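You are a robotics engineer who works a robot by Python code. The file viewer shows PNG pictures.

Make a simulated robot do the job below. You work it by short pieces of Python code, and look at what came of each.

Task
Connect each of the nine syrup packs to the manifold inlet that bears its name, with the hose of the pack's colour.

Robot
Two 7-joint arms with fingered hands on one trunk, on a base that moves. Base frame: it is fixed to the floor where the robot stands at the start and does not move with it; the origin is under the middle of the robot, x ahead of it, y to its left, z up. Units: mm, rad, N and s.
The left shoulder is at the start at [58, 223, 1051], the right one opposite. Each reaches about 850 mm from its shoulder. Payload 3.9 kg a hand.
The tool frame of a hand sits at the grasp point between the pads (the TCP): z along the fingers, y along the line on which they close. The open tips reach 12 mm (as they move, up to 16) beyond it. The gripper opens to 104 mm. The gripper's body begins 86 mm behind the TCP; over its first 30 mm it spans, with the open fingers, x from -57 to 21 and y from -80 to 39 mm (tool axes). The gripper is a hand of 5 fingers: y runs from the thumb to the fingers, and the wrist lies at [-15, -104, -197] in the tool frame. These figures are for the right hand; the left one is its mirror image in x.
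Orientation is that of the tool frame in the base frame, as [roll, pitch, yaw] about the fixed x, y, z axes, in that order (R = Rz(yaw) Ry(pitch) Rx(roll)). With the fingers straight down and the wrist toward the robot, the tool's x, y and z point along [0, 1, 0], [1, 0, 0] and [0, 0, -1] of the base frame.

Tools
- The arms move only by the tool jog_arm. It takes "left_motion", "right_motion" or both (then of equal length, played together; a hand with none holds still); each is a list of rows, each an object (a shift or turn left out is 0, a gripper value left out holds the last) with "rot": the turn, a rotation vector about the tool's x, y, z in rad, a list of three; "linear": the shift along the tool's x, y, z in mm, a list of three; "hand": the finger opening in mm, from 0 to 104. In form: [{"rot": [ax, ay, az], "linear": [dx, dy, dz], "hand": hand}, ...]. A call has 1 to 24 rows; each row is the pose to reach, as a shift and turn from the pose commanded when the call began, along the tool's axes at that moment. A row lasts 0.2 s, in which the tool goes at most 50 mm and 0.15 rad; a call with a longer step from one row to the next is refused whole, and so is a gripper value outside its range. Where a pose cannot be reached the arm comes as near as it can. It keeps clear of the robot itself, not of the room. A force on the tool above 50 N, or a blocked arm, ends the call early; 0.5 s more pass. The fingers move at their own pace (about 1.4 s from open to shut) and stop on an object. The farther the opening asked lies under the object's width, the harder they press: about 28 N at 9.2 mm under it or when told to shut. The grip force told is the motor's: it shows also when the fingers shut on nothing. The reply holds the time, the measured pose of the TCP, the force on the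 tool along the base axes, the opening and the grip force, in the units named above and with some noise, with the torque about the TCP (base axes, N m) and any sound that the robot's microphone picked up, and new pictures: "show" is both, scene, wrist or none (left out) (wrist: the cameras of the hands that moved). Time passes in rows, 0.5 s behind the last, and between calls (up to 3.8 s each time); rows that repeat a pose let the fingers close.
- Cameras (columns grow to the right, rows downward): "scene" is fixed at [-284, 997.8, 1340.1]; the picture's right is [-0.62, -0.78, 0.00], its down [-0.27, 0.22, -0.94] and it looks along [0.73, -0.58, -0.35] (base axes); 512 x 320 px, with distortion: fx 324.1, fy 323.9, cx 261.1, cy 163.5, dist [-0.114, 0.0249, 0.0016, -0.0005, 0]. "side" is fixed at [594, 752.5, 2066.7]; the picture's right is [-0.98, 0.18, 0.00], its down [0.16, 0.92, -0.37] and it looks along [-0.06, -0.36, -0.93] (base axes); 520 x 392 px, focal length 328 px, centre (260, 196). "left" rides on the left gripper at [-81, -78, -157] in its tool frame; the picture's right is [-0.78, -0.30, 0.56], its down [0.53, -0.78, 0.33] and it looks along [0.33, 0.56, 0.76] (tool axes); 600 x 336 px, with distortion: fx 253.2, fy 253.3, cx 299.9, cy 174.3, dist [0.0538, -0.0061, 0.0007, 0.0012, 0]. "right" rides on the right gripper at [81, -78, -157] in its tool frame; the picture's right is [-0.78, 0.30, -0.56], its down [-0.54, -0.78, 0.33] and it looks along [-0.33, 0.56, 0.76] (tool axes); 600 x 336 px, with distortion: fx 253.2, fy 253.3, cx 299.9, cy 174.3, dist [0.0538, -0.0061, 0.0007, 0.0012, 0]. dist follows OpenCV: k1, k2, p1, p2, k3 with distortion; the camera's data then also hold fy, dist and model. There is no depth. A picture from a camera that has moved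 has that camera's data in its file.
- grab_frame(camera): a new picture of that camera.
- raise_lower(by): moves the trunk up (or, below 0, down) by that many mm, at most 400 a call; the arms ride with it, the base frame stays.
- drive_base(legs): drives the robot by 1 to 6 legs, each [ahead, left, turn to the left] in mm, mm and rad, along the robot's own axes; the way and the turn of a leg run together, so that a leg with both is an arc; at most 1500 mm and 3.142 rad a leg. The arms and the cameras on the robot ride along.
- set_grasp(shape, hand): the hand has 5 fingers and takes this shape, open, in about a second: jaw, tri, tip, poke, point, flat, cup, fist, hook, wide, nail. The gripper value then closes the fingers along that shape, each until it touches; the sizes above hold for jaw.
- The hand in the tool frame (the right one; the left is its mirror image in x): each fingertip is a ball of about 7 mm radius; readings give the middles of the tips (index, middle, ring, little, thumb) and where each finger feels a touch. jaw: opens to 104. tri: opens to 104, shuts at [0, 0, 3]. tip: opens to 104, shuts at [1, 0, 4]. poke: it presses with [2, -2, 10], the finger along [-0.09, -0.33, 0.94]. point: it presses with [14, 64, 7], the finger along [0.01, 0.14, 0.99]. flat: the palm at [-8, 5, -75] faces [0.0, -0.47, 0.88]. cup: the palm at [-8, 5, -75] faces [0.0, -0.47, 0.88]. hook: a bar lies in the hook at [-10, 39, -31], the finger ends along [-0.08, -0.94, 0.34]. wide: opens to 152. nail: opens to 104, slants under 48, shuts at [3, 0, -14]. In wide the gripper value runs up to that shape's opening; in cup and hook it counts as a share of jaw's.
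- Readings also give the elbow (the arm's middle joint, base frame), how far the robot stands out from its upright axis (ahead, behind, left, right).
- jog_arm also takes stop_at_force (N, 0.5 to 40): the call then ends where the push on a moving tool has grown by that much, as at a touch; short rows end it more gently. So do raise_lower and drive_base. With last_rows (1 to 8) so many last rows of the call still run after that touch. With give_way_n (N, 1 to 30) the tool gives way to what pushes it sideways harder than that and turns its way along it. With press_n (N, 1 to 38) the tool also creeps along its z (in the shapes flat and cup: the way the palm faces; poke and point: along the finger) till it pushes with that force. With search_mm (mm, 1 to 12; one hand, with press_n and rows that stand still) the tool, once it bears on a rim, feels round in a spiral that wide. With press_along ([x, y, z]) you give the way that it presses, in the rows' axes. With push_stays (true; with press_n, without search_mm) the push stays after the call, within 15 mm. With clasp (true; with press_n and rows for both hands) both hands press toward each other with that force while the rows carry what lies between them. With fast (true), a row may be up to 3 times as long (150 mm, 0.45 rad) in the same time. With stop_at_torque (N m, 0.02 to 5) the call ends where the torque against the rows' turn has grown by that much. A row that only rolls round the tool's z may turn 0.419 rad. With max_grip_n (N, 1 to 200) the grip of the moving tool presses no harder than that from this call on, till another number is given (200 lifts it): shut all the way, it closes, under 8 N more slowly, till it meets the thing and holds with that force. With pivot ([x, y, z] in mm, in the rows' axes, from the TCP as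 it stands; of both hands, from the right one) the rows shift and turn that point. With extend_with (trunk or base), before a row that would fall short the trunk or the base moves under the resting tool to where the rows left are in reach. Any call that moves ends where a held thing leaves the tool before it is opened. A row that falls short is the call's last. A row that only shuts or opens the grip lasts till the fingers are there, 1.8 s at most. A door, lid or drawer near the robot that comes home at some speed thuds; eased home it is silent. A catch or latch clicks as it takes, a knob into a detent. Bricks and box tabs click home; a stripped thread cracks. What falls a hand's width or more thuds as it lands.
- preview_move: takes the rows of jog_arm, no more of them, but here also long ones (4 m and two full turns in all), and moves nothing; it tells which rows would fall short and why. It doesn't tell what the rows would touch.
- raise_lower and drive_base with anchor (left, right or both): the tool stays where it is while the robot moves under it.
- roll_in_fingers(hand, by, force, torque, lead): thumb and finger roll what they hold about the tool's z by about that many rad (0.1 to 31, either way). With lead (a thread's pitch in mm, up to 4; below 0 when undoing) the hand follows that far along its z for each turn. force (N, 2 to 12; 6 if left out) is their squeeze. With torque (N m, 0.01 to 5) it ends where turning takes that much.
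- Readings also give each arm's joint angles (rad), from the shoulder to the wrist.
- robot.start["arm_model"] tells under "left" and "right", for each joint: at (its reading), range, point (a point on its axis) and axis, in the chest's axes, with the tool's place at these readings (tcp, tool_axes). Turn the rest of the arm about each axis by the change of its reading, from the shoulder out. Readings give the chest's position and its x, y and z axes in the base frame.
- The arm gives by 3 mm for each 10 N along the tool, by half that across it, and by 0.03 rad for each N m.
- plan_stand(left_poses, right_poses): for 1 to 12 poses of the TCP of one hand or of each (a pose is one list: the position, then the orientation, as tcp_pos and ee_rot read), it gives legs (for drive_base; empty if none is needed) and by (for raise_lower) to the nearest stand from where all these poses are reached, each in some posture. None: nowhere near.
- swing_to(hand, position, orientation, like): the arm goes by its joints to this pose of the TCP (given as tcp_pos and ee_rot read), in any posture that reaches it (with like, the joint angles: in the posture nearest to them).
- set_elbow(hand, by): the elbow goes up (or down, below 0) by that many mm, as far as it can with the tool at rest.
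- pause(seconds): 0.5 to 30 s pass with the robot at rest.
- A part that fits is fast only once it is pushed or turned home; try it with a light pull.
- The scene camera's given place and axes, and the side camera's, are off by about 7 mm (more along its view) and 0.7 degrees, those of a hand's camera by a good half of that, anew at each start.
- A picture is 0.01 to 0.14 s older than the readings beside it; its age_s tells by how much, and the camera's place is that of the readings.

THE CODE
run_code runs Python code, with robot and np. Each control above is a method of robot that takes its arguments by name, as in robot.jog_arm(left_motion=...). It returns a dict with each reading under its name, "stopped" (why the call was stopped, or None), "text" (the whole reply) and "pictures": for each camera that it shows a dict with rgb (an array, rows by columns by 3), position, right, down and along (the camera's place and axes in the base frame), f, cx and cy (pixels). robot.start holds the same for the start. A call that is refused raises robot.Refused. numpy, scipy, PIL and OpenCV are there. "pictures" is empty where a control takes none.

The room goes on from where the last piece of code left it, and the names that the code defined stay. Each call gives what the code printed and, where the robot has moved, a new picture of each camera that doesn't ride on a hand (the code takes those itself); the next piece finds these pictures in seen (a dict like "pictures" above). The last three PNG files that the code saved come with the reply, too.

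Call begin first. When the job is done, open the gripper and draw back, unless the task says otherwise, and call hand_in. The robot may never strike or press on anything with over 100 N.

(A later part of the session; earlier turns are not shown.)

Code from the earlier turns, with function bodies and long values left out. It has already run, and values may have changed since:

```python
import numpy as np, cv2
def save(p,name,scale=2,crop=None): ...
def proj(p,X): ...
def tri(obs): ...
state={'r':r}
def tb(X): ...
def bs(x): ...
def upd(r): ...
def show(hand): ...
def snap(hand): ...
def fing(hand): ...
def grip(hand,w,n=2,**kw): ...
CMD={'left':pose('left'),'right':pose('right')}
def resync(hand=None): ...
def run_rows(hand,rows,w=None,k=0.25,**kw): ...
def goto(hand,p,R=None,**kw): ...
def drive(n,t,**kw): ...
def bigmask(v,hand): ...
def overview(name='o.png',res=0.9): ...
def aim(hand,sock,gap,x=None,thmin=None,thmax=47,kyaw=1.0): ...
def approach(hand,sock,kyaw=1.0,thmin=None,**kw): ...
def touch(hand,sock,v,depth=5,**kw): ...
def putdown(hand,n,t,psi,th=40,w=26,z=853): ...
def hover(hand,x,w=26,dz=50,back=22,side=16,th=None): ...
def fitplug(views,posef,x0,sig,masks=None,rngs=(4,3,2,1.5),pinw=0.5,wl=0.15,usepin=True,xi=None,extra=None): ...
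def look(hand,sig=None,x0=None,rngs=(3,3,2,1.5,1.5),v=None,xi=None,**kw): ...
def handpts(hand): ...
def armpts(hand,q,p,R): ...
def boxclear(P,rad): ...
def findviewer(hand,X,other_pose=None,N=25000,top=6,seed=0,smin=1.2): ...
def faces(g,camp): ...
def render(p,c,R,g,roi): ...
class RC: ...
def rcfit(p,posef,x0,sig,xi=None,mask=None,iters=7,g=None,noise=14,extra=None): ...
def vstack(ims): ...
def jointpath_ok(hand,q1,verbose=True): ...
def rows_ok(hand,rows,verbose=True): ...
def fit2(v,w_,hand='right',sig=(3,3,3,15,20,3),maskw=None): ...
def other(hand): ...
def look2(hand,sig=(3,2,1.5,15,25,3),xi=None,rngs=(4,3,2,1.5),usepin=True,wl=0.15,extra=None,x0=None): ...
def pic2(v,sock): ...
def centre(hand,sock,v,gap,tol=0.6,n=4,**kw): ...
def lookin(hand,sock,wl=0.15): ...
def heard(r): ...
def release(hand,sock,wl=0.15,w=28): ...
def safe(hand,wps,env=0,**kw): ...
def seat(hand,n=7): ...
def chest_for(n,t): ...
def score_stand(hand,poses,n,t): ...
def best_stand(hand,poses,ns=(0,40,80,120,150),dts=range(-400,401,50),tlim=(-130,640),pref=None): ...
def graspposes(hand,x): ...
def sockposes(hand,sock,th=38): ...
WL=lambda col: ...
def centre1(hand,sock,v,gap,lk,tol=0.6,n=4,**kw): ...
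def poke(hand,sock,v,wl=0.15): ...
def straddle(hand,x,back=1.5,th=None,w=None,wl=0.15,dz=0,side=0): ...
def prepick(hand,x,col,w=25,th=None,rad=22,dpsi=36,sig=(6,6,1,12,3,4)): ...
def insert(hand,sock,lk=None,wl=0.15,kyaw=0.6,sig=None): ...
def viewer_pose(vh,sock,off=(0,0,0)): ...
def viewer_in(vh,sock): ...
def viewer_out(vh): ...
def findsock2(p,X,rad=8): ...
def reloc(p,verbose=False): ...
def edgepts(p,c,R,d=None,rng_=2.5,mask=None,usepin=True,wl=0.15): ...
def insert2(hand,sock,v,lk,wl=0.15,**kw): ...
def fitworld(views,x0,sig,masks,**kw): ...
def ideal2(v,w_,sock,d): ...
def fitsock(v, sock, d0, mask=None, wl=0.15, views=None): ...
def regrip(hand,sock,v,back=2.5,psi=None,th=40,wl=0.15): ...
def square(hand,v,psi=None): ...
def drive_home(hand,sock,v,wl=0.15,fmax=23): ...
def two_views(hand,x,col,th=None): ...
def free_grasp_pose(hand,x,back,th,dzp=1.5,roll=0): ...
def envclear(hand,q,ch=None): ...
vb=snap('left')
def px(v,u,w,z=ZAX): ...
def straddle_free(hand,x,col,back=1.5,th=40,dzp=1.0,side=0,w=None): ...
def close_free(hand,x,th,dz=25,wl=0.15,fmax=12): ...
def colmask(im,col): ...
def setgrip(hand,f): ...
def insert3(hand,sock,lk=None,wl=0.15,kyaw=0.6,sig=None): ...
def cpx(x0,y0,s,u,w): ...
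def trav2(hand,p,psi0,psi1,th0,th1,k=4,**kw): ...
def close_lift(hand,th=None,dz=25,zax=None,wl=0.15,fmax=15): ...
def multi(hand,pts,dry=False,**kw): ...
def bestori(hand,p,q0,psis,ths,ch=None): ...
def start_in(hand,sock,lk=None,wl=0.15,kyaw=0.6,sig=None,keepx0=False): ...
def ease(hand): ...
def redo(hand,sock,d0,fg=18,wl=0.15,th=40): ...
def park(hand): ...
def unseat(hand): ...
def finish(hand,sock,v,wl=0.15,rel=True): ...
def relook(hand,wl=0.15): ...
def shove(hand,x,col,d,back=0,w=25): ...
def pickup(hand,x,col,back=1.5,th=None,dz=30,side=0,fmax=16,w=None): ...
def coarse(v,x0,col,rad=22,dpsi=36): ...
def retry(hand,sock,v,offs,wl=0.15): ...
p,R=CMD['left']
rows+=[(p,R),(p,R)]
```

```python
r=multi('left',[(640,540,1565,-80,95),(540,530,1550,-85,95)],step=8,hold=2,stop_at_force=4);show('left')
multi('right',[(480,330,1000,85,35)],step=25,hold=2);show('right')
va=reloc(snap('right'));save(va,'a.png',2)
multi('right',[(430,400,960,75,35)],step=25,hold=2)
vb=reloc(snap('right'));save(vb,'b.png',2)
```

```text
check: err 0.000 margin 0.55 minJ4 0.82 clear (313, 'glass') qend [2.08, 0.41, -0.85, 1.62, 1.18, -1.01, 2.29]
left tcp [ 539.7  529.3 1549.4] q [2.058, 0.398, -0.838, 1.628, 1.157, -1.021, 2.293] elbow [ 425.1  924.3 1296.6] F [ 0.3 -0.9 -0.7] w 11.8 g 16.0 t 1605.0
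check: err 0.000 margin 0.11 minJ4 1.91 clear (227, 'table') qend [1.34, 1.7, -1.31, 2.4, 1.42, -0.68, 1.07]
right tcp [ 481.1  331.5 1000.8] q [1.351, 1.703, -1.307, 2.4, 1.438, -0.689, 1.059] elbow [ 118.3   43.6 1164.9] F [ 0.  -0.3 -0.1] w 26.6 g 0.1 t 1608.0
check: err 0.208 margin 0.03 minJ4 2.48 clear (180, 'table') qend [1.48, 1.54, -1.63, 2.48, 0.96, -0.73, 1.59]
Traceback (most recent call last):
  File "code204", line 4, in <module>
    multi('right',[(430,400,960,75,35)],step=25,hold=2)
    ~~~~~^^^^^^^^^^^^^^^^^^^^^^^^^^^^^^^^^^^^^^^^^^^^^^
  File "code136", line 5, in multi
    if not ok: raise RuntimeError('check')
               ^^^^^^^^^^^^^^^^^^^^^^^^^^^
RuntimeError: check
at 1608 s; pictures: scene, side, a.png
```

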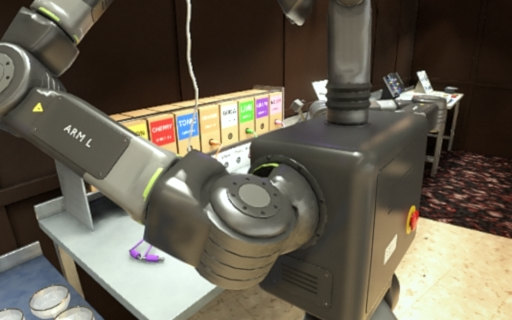

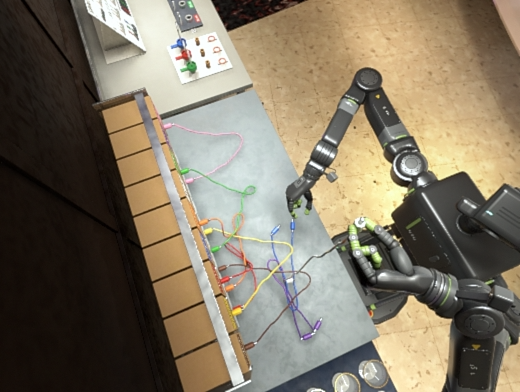

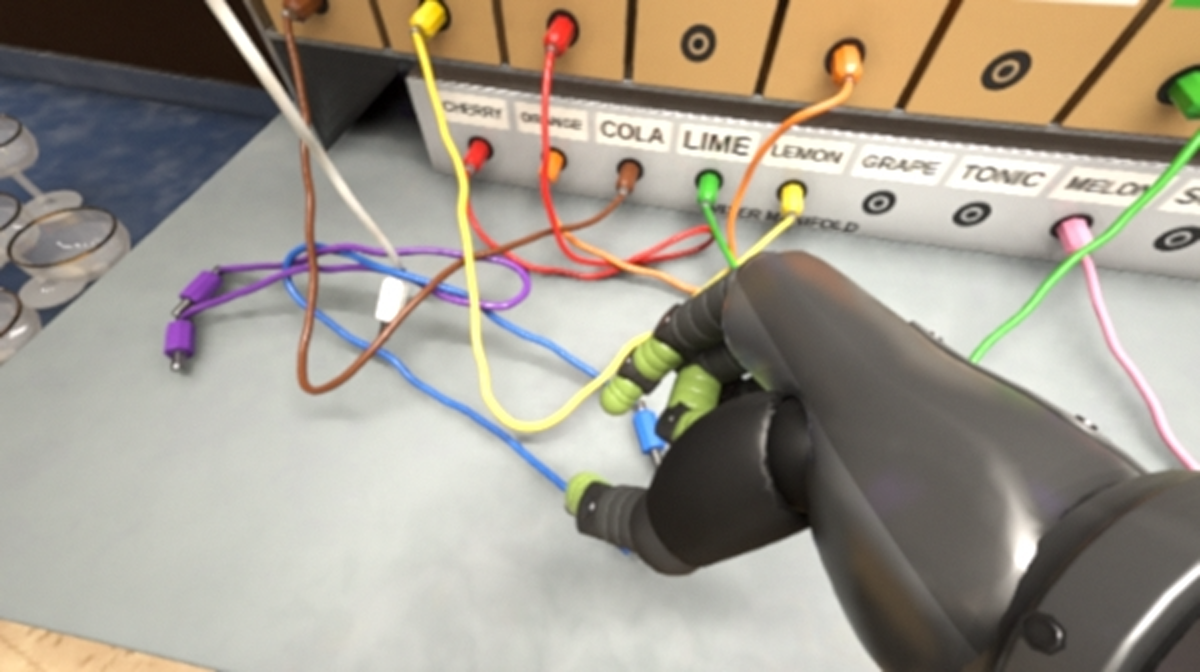

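```python
multi('right',[(510,440,950,100,40)],step=20,hold=2);show('right')
vb=reloc(snap('right'));save(vb,'b.png',2)
save(cv2.resize(np.array(va['rgb'])[100:210,130:280],None,fx=7,fy=7,interpolation=cv2.INTER_CUBIC),'a.png',1)
```

```text
check: err 0.000 margin 0.13 minJ4 2.27 clear (168, 'table') qend [1.26, 1.3, -1.4, 2.27, 1.28, -0.59, 1.07]
right tcp [509.3 441.6 948.7] q [1.264, 1.306, -1.41, 2.265, 1.276, -0.583, 1.079] elbow [ 242.3   54.9 1122.2] F [ 0.9 -0.3 -0.7] w 26.6 g 0.1 t 1614.2
at 1615 s; pictures: scene, side, b.png, a.png
```

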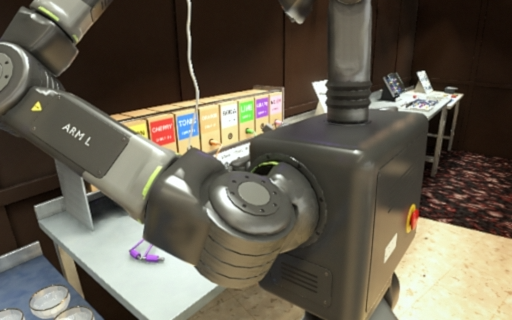

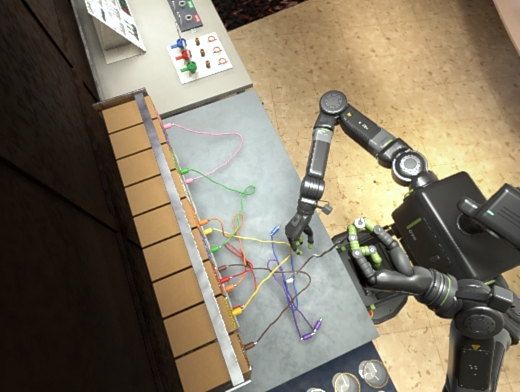

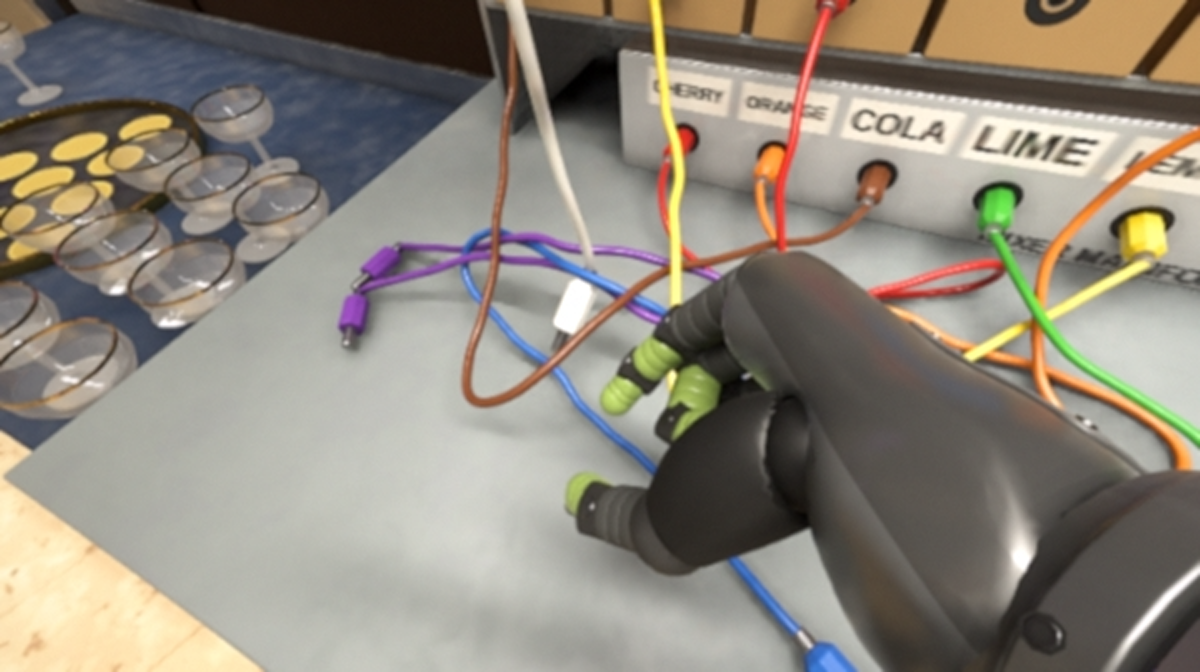

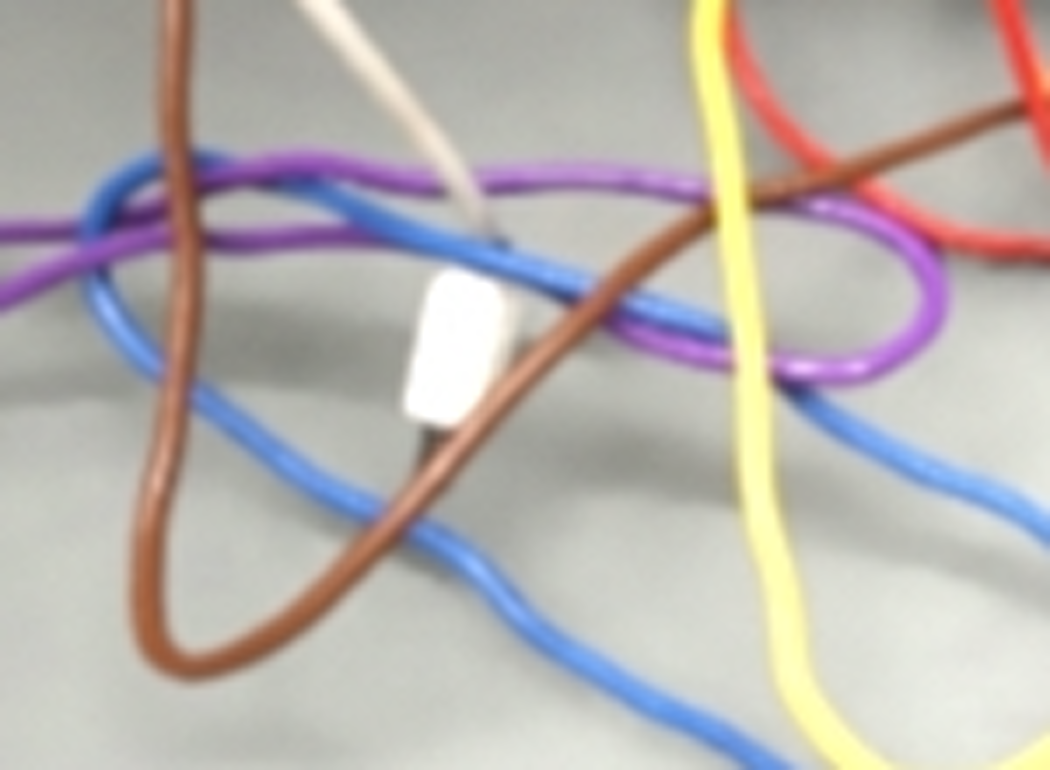

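```python
pd=seen['side']
for nm,a,b in (('ferrule',(199.5,134.5),(295,135.5)),('body',(195.7,149.5),(287,153)),('cross',(216.5,143),(312.5,149)),('apex',(159,195),(240,202))):
    X,e=tri([(va,a),(vb,b)]);print(nm,tb(X),e,proj(pd,X[None])[0].round(1))
save(cv2.resize(np.array(pd['rgb'])[235:345,245:345],None,fx=9,fy=9,interpolation=cv2.INTER_CUBIC),'a.png',1)
```

```text
ferrule [615.9 509.8 913.8] [0.3, 0.3] 285.0
body [600.2 513.6 898.1] [0.5, 0.5] 289.2
cross [613.6 486.3 903.9] [0.8, 0.8] 282.6
apex [523.3 528.9 892.1] [0.7, 0.7] 310.8
at 1615 s; pictures: a.png
```

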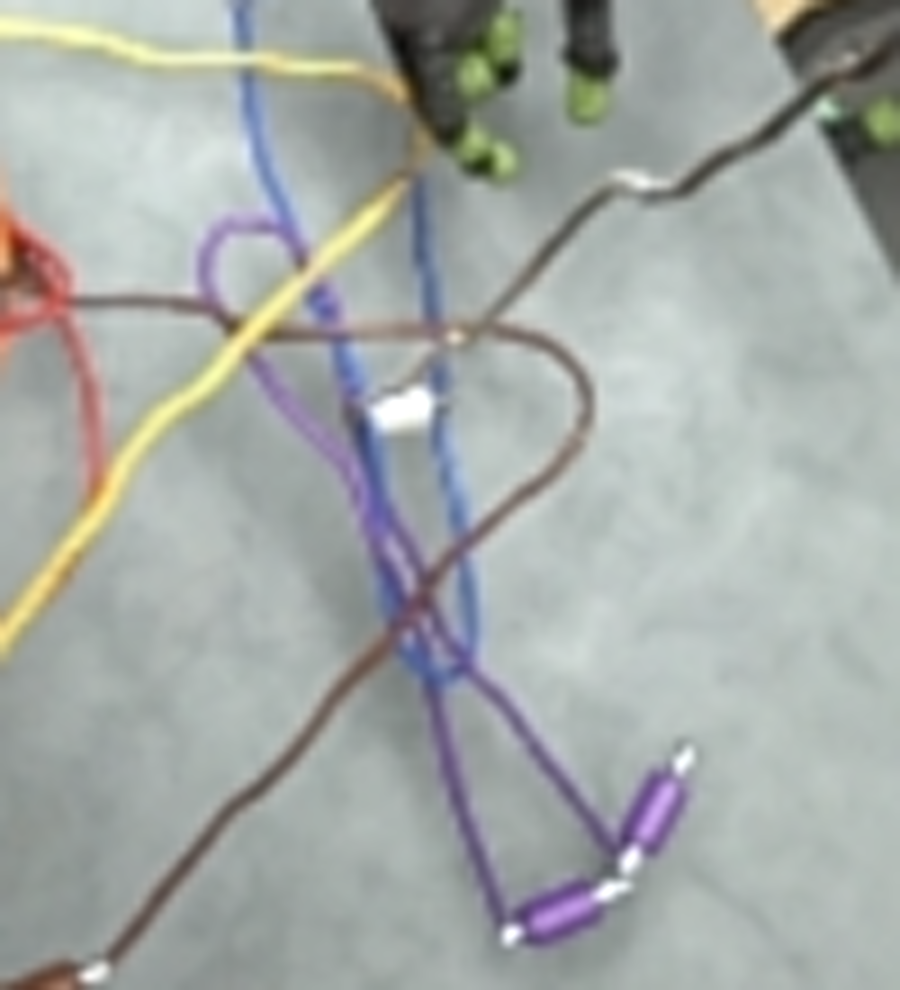

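```python
vr=snap('right');save(vr,'a.png',2)
s=robot.grab_frame(camera='side')['pictures']['side'];save(s,'b.png',2)
s2=robot.grab_frame(camera='scene')['pictures']['scene'];save(s2,'c.png',2)
```

```text
at 1620 s; pictures: a.png, b.png, c.png
```

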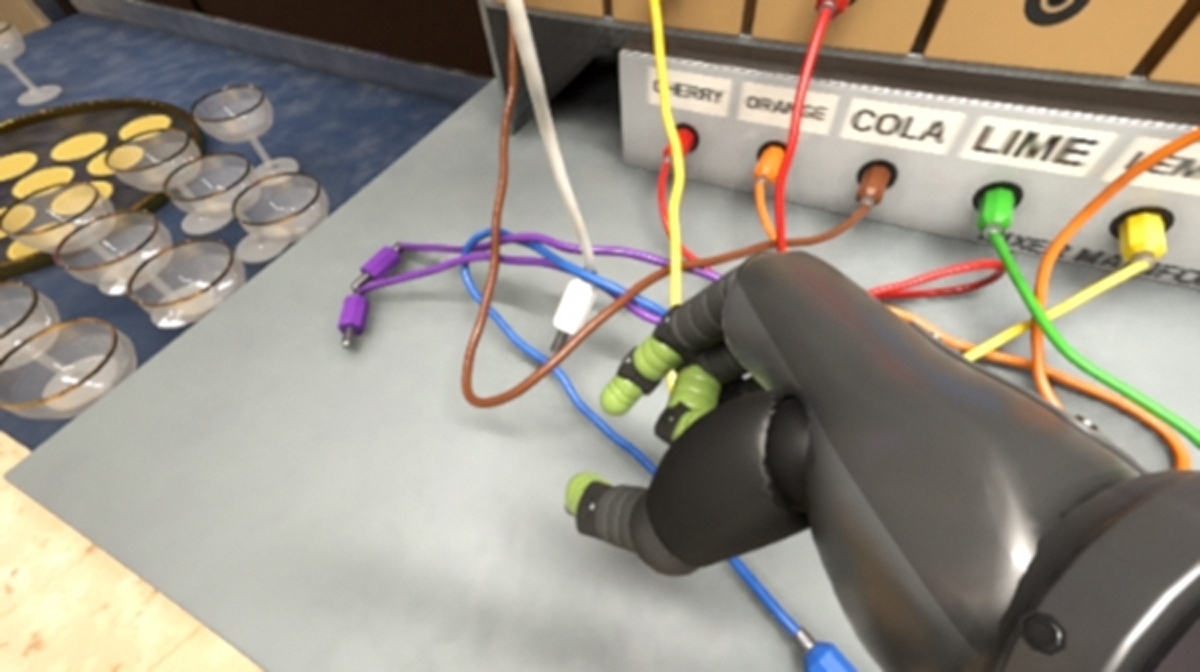

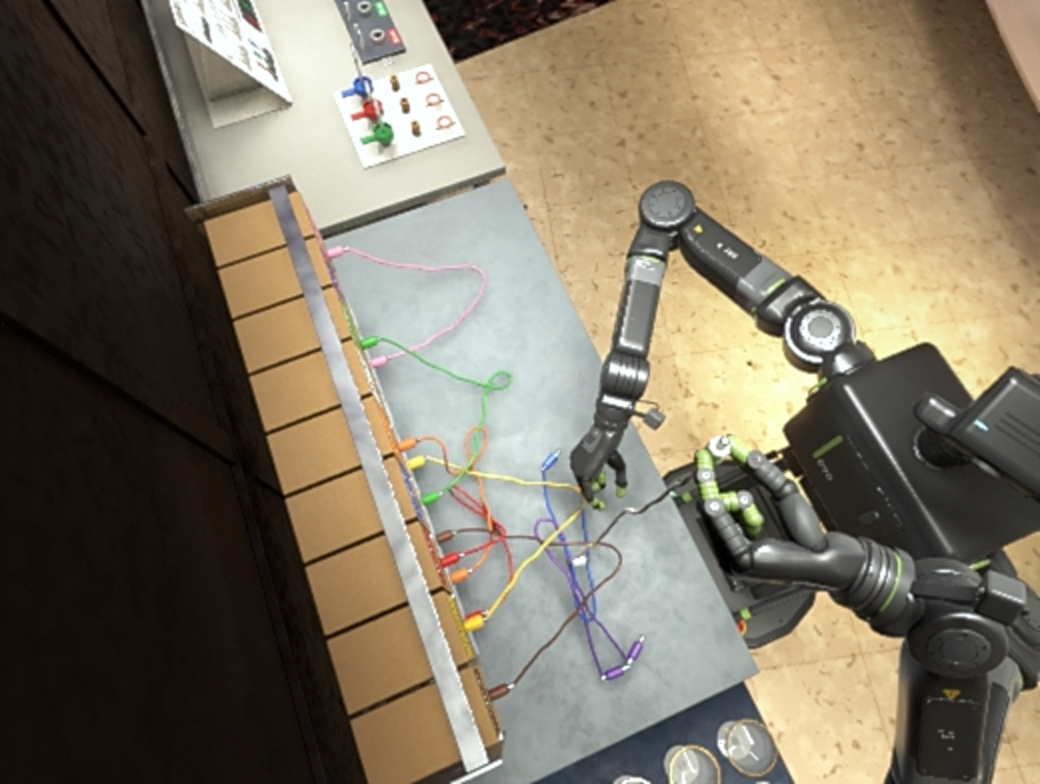

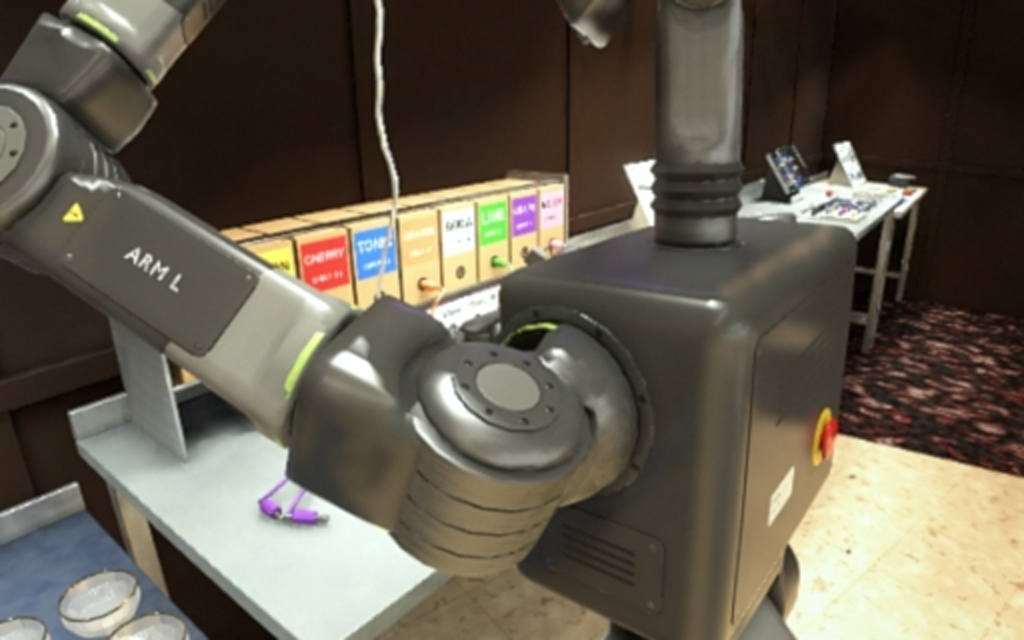

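```python
resync()
grip('right',0,3,max_grip_n=6);fing('right')
print(multi('right',[(540,450,965,95,42),(612,488,950,92,45)],dry=True))
multi('right',[(540,450,965,95,42),(612,488,950,92,45)],step=15,hold=2,stop_at_force=4);show('right')
vc=snap('right');save(vc,'a.png',2)
```

```text
t 1626.3 w 0.0 g 6.0 idx [3.3, 1.7, 3.1] th [-0.3, -8.2, 2.9] touch None
check: err 0.000 margin 0.29 minJ4 1.99 clear (158, 'table') qend [1.27, 1.0, -1.38, 1.99, 1.09, -0.6, 1.34]
True
check: err 0.000 margin 0.29 minJ4 1.99 clear (158, 'table') qend [1.27, 1.0, -1.38, 1.99, 1.09, -0.6, 1.34]
right tcp [613.1 487.4 951.3] q [1.288, 1.011, -1.388, 1.991, 1.129, -0.597, 1.316] elbow [ 323.7  100.6 1094. ] F [ 0.6 -0.1  0.4] w 0.0 g 5.4 t 1632.2
at 1633 s; pictures: scene, side, a.png
```

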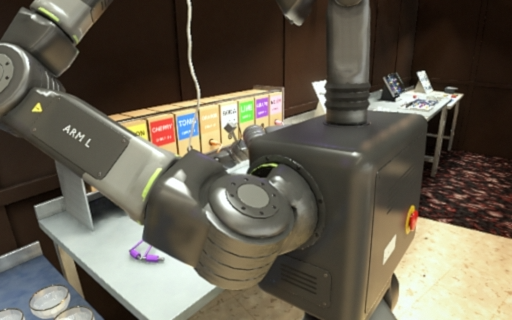

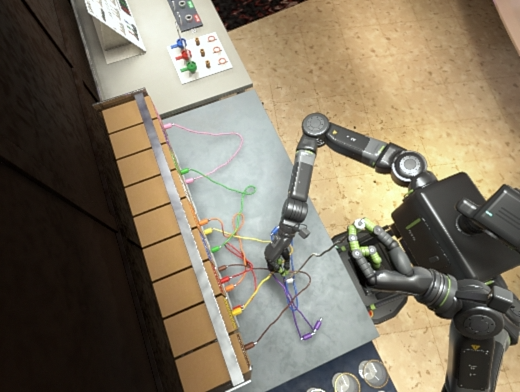

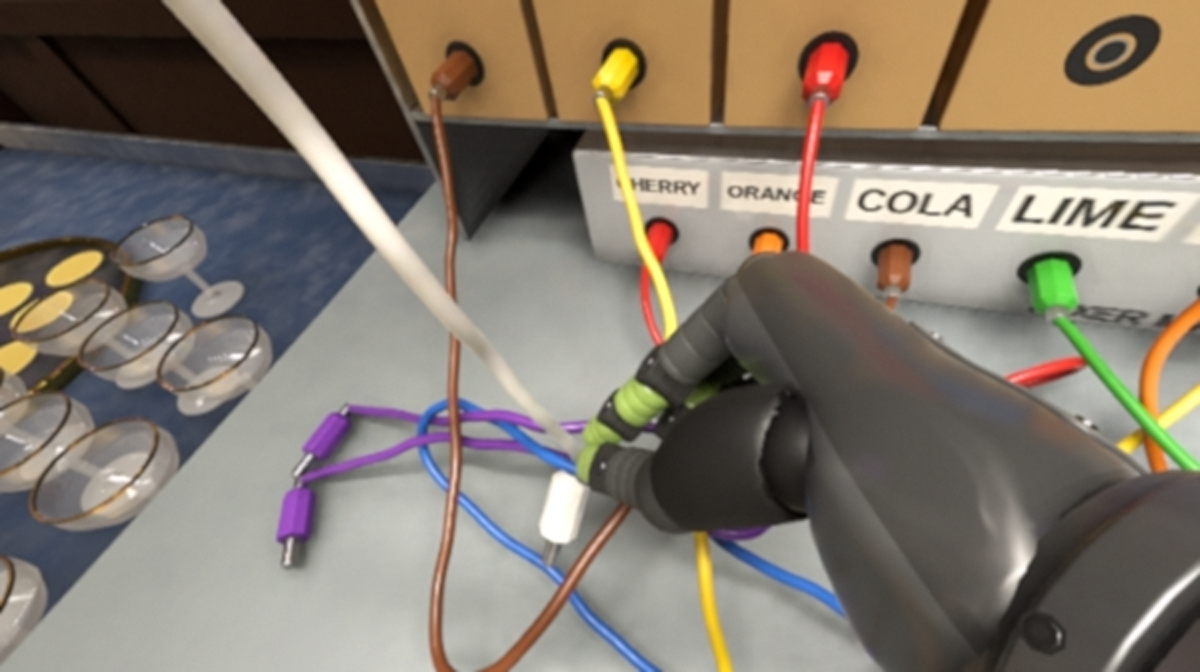

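```python
r=goto('right',bs([612,490,905]),step=5,hold=2,stop_at_force=4);show('right');fing('right');show('left')
v1=snap('right')
r=goto('right',bs([610,490,885]),step=4,hold=2,stop_at_force=4);show('right');fing('right');show('left')
v2=snap('right')
save(np.hstack([v1['rgb'][130:336,170:400],v2['rgb'][130:336,170:400]]),'a.png',3)
```

```text
right tcp [610.8 488.9 905.9] q [1.185, 0.986, -1.401, 1.948, 1.025, -0.52, 1.33] elbow [ 321.3  104.6 1071.7] F [-0.2 -0.1  1.9] w 0.0 g 5.5 t 1637.8
t 1637.8 w 0.0 g 5.5 idx [3.7, 2.6, 4.1] th [0.0, -6.3, 3.4] touch None
left tcp [ 541.1  529.2 1548.3] q [2.063, 0.393, -0.838, 1.623, 1.159, -1.023, 2.292] elbow [ 423.4  923.9 1296.1] F [ 0.6 -0.4 -3.2] w 10.9 g 15.3 t 1637.8
right tcp [610.7 490.5 885.4] q [1.134, 0.974, -1.401, 1.929, 0.97, -0.49, 1.342] elbow [ 322.1  107.5 1060.2] F [ 0.4 -0.2 -0.1] w 0.0 g 6.2 t 1640.4
t 1640.4 w 0.0 g 6.2 idx [2.4, 3.8, 4.7] th [-2.0, -4.9, 3.2] touch None
left tcp [ 540.9  529.4 1548.8] q [2.063, 0.393, -0.838, 1.623, 1.159, -1.023, 2.29] elbow [ 423.4  923.9 1296.1] F [ 0.4 -0.7 -1.2] w 11.4 g 16.3 t 1640.4
at 1641 s; pictures: scene, side, a.png
```

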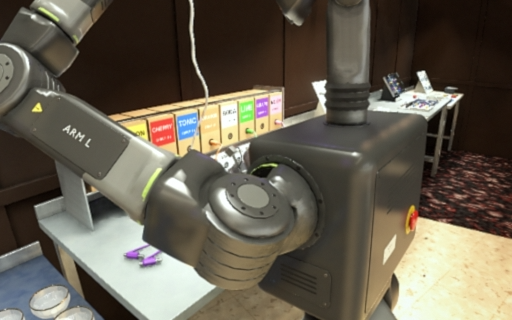

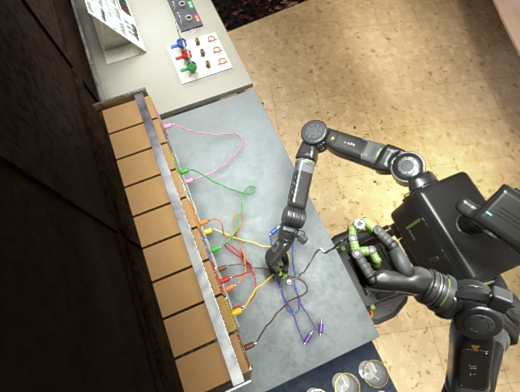

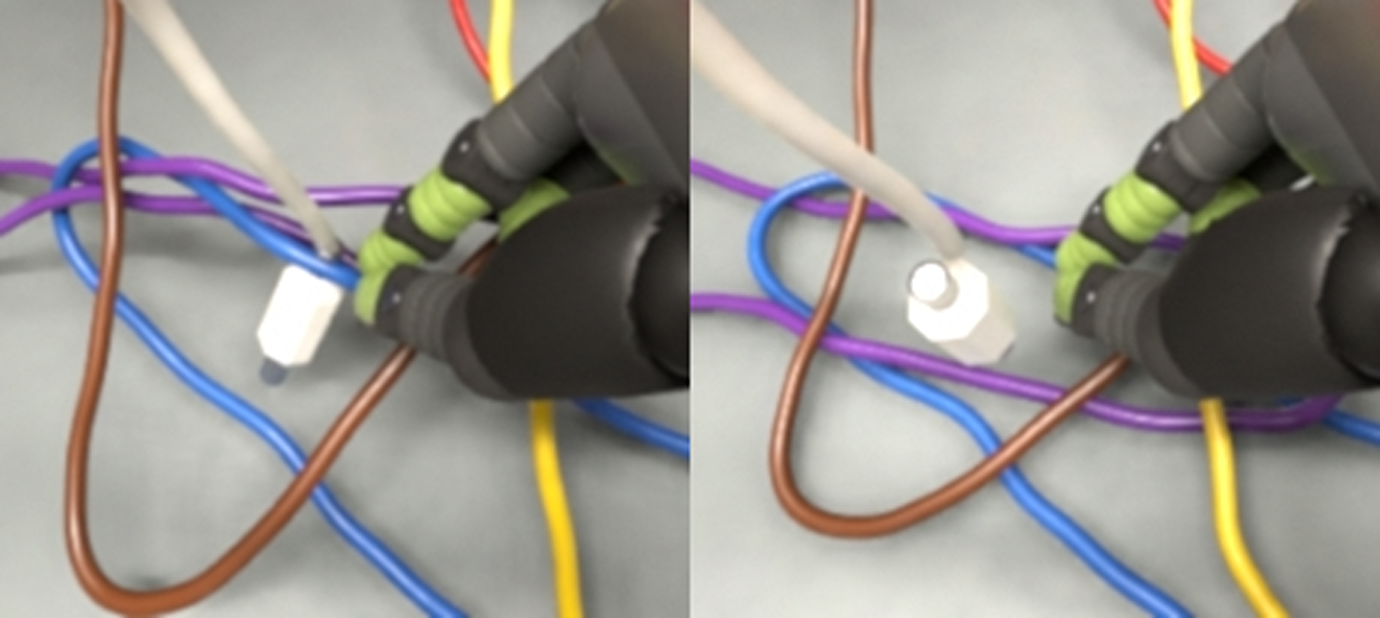

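```python
multi('right',[(606,470,920,92,45),(560,420,965,95,42),(500,380,990,95,40)],step=15,hold=2,stop_at_force=4);show('right')
v1=snap('right');save(v1,'a.png',2)
overview('b.png')
```

```text
check: err 0.000 margin 0.21 minJ4 1.96 clear (110, 'table') qend [1.35, 1.52, -1.36, 2.3, 1.55, -0.62, 0.91]
right tcp [500.4 379.8 991.4] q [1.302, 1.529, -1.328, 2.293, 1.566, -0.604, 0.881] elbow [ 172.5   44.5 1147.9] F [-0.3 -0.5  0.2] w 0.0 g 5.9 t 1653.5
at 1655 s; pictures: scene, side, a.png, b.png
```

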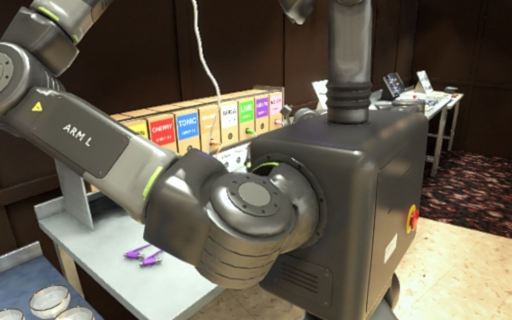

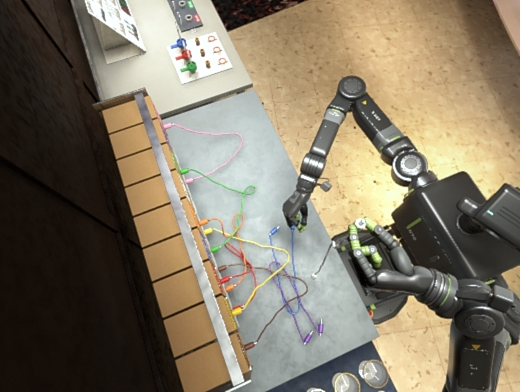

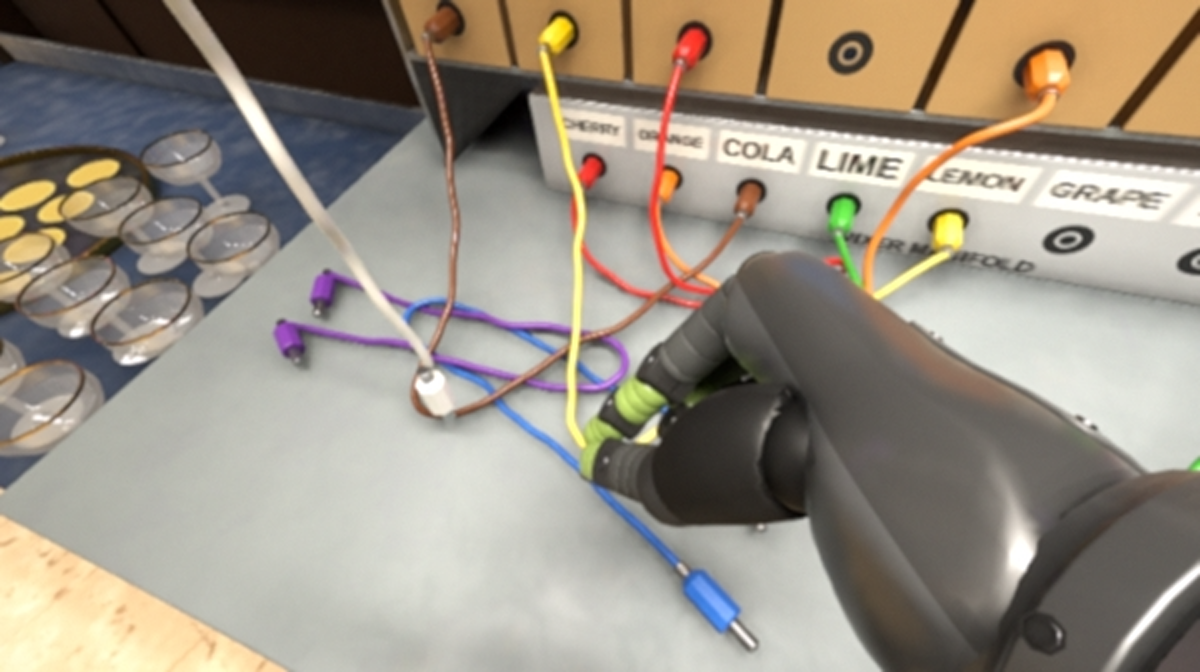

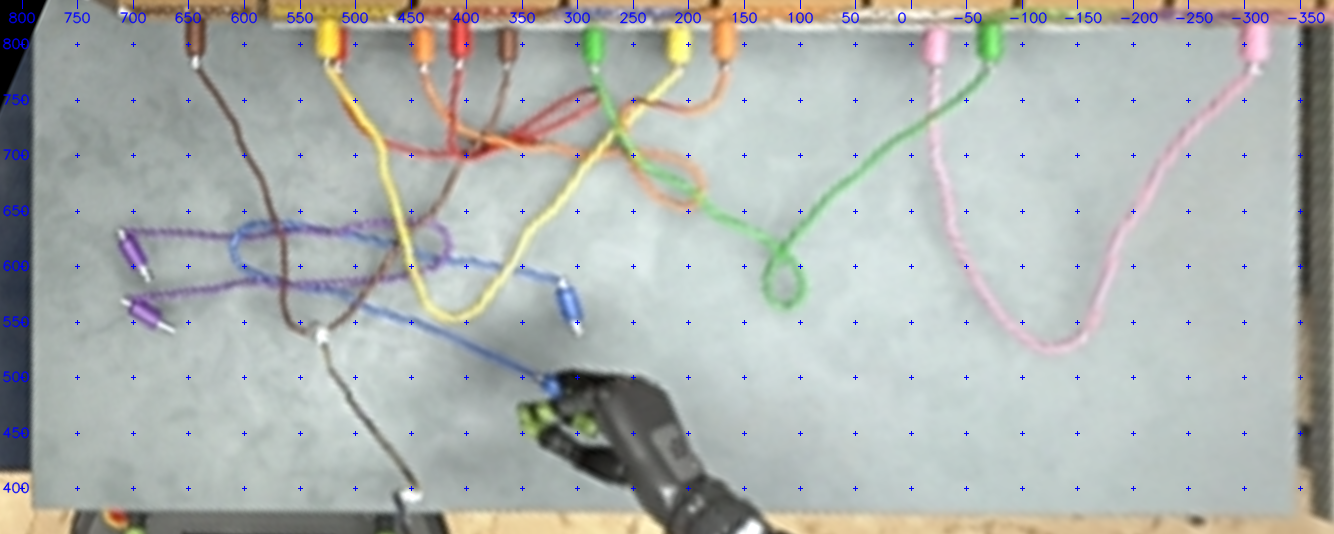

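```python
grip('right',26,1,max_grip_n=16)
park('right');show('right')
multi('left',[(540,530,1600,-85,95)],step=15,hold=1,stop_at_force=4);show('left');fing('left')
drive(80,200,stop_at_force=6);show('left');fing('left')
s=overview('b.png')
```

```text
right tcp [ 551.1  320.9 1171. ] q [1.602, 1.412, -1.0, 2.061, 1.698, -1.147, 1.115] elbow [ 208.8   44.6 1166.1] F [-0.5  0.2 -0.8] w 23.1 g 0.1 t 1663.4
check: err 0.000 margin 0.74 minJ4 1.44 clear (327, 'glass') qend [2.15, 0.34, -0.82, 1.44, 1.24, -1.04, 2.18]
left tcp [ 540.1  530.3 1600. ] q [2.149, 0.326, -0.808, 1.436, 1.232, -1.051, 2.176] elbow [ 416.9  901.8 1328.3] F [-1.1 -1.  -0.8] w 14.7 g 7.7 t 1666.2
t 1666.2 w 14.7 g 7.7 idx [-1.1, 11.9, 3.5] th [-3.5, -15.3, 3.1] touch [[-0.7, 6.4, 3.0], None, None, None, [-1.0, -8.8, 3.7]]
base [ 78.9 201.8   0. ] -0.5
left tcp [ 500.7  140.1 1600.2] q [2.149, 0.328, -0.808, 1.438, 1.23, -1.051, 2.178] elbow [ 370.9  514.9 1326.6] F [ 0.8  0.4 -0.5] w 13.5 g 7.1 t 1674.6
t 1674.6 w 13.5 g 7.1 idx [-1.1, 11.9, 3.5] th [-1.4, -14.8, 2.8] touch [[-1.6, 7.1, 3.1], None, None, None, [-1.4, -8.9, 3.4]]
at 1675 s; pictures: scene, side, b.png
```

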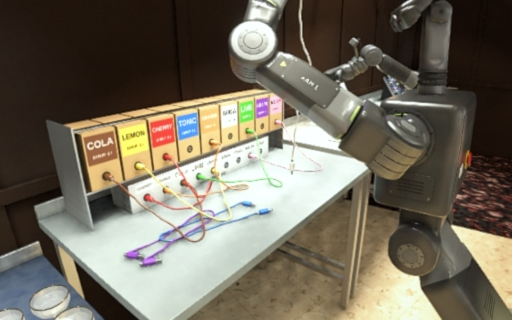

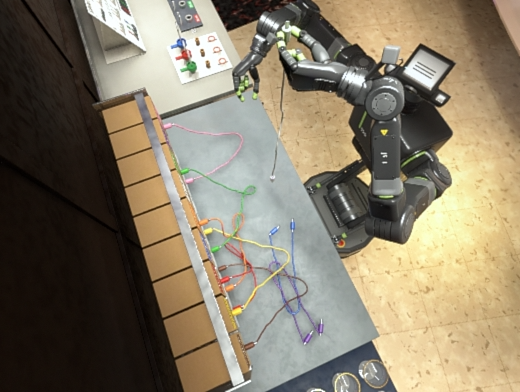

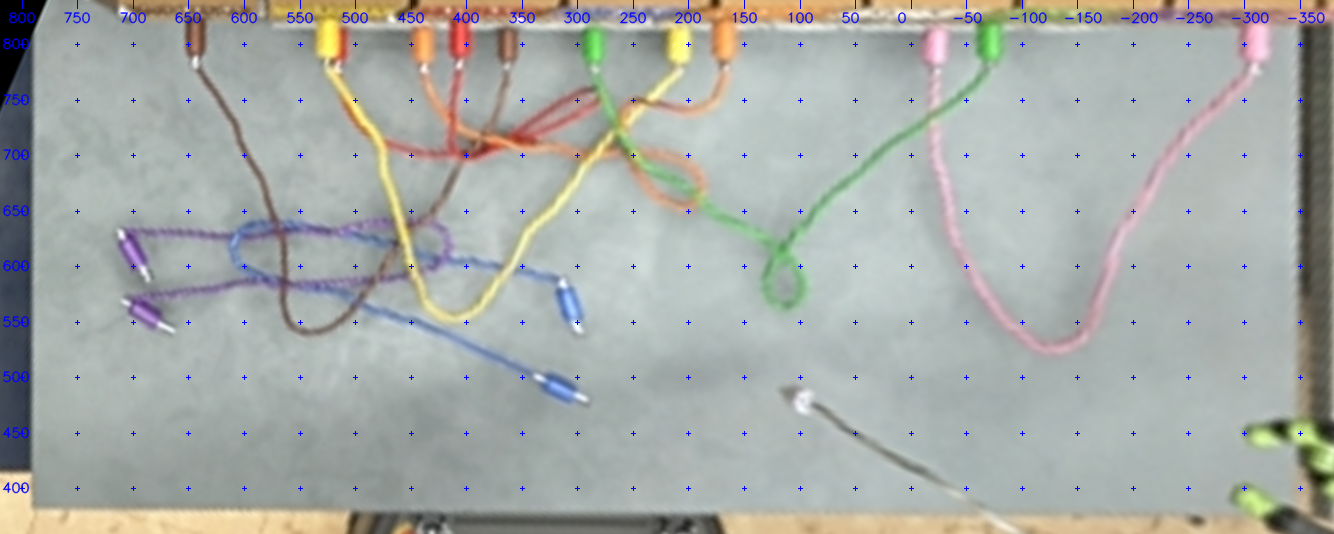

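```python
drive(78,-230,stop_at_force=6);show('left');fing('left')
pts=[(600,-285,1600,-85,95),(600,-285,1500,-85,95)]
print(multi('left',pts,dry=True))
pts2=pts+[(560,-285,1430,-80,90),(470,-270,1300,-70,80),(440,-200,1170,-60,65),(470,-120,1050,-40,50),(580,-95,950,-15,43),(690,-95,880,0,43)]
print(multi('left',pts2,dry=True))
s=overview('b.png')
```

```text
base [  78.2 -227.1    0. ] -0.62
left tcp [ 497.7 -288.1 1599.8] q [2.149, 0.328, -0.808, 1.438, 1.23, -1.051, 2.178] elbow [ 372.2   83.  1326. ] F [-0.  -0.1 -0.3] w 13.7 g 7.1 t 1683.5
t 1683.5 w 13.7 g 7.1 idx [-1.1, 11.9, 3.5] th [-1.4, -14.8, 2.8] touch [[-1.5, 6.8, 4.3], None, None, None, [-0.9, -8.5, 3.3]]
check: err 0.000 margin 0.63 minJ4 1.09 clear (314, 'table') qend [1.87, 0.38, -0.86, 1.48, 1.16, -0.84, 2.06]
True
check: err 0.174 margin 0.03 minJ4 1.09 clear (92, 'table') qend [1.33, 0.31, -1.61, 1.45, 0.45, -1.82, 2.97]
False
at 1684 s; pictures: scene, side, b.png
```

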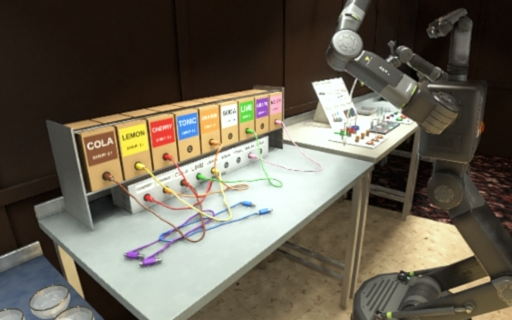

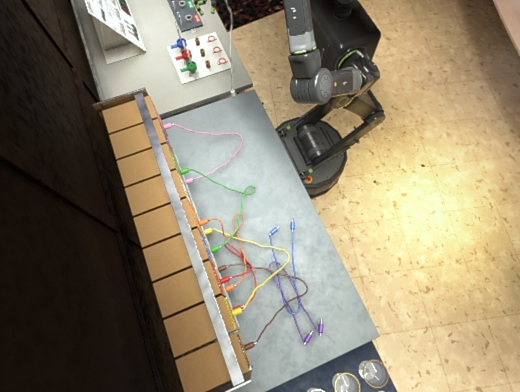

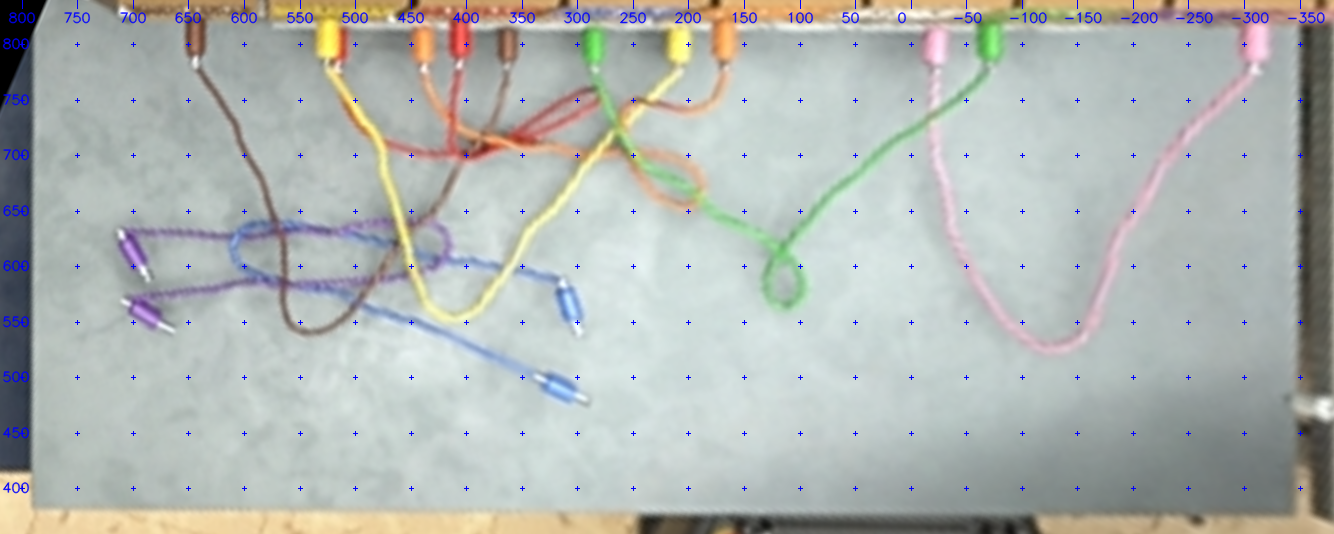

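```python
multi('left',[(590,-265,1600,-85,95)],step=15,hold=2,stop_at_force=4)
r=upd(robot.raise_lower(by=-50,stop_at_force=5));resync();show('left');show('right')
s=robot.grab_frame(camera='side')['pictures']['side'];s2=robot.grab_frame(camera='scene')['pictures']['scene']
save(s,'a.png',5,crop=(150,50,290,170));save(s2,'b.png',5,crop=(250,60,390,200))
print(tb(s['position']),tb(s2['position']))
```

```text
check: err 0.000 margin 0.69 minJ4 1.15 clear (349, 'table') qend [2.09, 0.28, -0.79, 1.15, 1.34, -0.95, 1.85]
left tcp [ 588.6 -263.1 1550.5] q [2.021, 0.077, -0.361, 1.18, 0.997, -1.218, 1.768] elbow [ 422.9    9.  1233. ] F [ 0.4 -0.2 -0.2] w 13.6 g 7.2 t 1692.4
right tcp [ 506.7 -497.6 1121.1] q [1.234, 1.37, -0.49, 2.101, 1.663, -1.269, 1.145] elbow [ 187.9 -771.3 1086.5] F [-0.1 -0.2  0. ] w 23.1 g 0.1 t 1692.4
[ 747.4  600.5 2066.7] [ -53.5 1036.1 1340.1]
at 1693 s; pictures: scene, side, a.png, b.png
```

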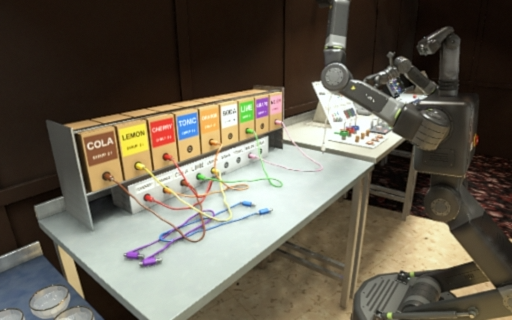

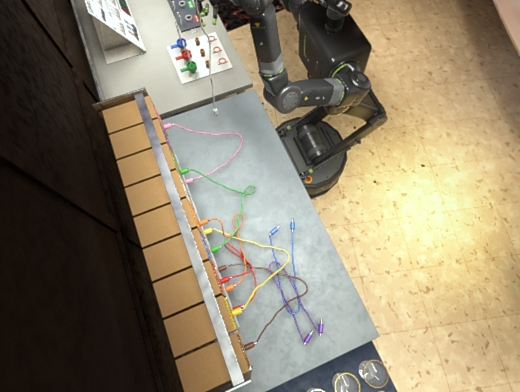

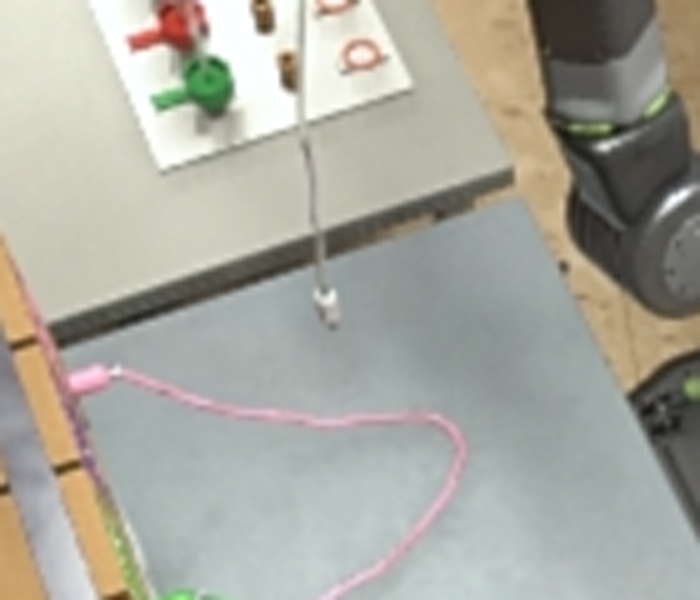

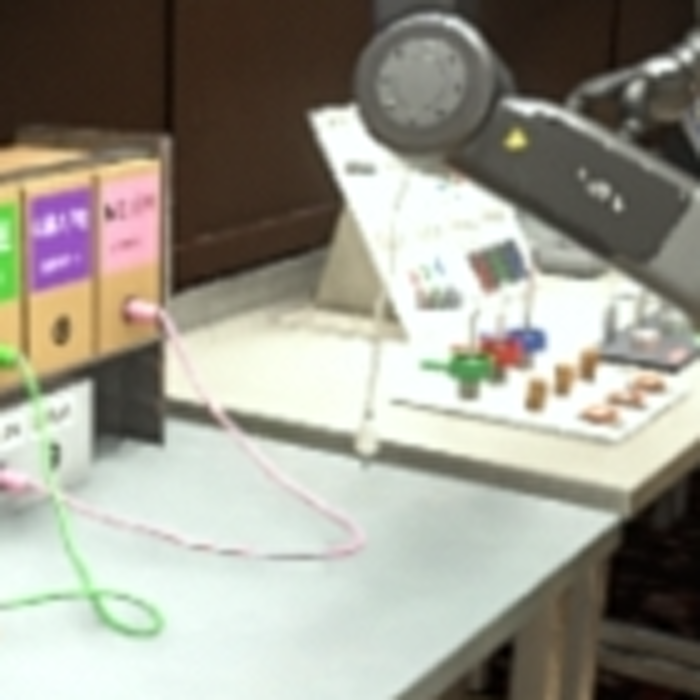

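```python
X,e=tri([(s,(150+328/5-.5,50+305/5-.5)),(s2,(250+367/5-.5,60+440/5-.5))]);print(tb(X),e)
for pts in ([(575,-265,1510,-85,95),(540,-265,1450,-85,90),(470,-255,1320,-80,80),(450,-200,1200,-70,65)],
            [(575,-265,1510,-85,95),(540,-265,1450,-85,90),(470,-255,1320,-80,80),(450,-200,1200,-70,65),(480,-130,1080,-60,50),(580,-95,970,-40,43)],
            [(575,-265,1510,-85,95),(540,-265,1450,-85,90),(470,-255,1320,-80,80),(450,-200,1200,-70,65),(480,-130,1080,-60,50),(580,-95,970,-40,43),(690,-95,880,0,43)]):
    print(multi('left',pts,dry=True))
print(state['r'].keys())
```

```text
[ 596.7 -255.8  893. ] [10.0, 10.0]
check: err 0.005 margin 0.03 minJ4 1.31 clear (161, 'table') qend [1.51, 0.47, -0.51, 2.48, 1.0, -1.88, 2.25]
True
check: err 0.087 margin 0.03 minJ4 1.31 clear (30, 'table') qend [0.97, 0.61, -0.77, 2.32, 0.3, -1.9, 2.05]
False
check: err 0.087 margin 0.03 minJ4 1.31 clear (20, 'table') qend [1.37, 0.34, -1.44, 1.58, 0.39, -1.98, 2.85]
False
dict_keys(['stopped', 'text', 'time_s', 'left_tcp_pos', 'left_ee_rot', 'left_wrist_force', 'left_torque', 'left_gripper_width', 'left_grasp_force', 'left_shape', 'left_fingertips', 'left_touch', 'left_joint angles', 'left_elbow', 'right_tcp_pos', 'right_ee_rot', 'right_wrist_force', 'right_torque', 'right_gripper_width', 'right_grasp_force', 'right_shape', 'right_fingertips', 'right_joint angles', 'right_elbow', 'trunk travel left (down, up)', 'robot x, y, heading', 'stands out', 'chest position', 'chest axes', 'pictures'])
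at 1693 s; pictures: none, as the robot has not moved
```

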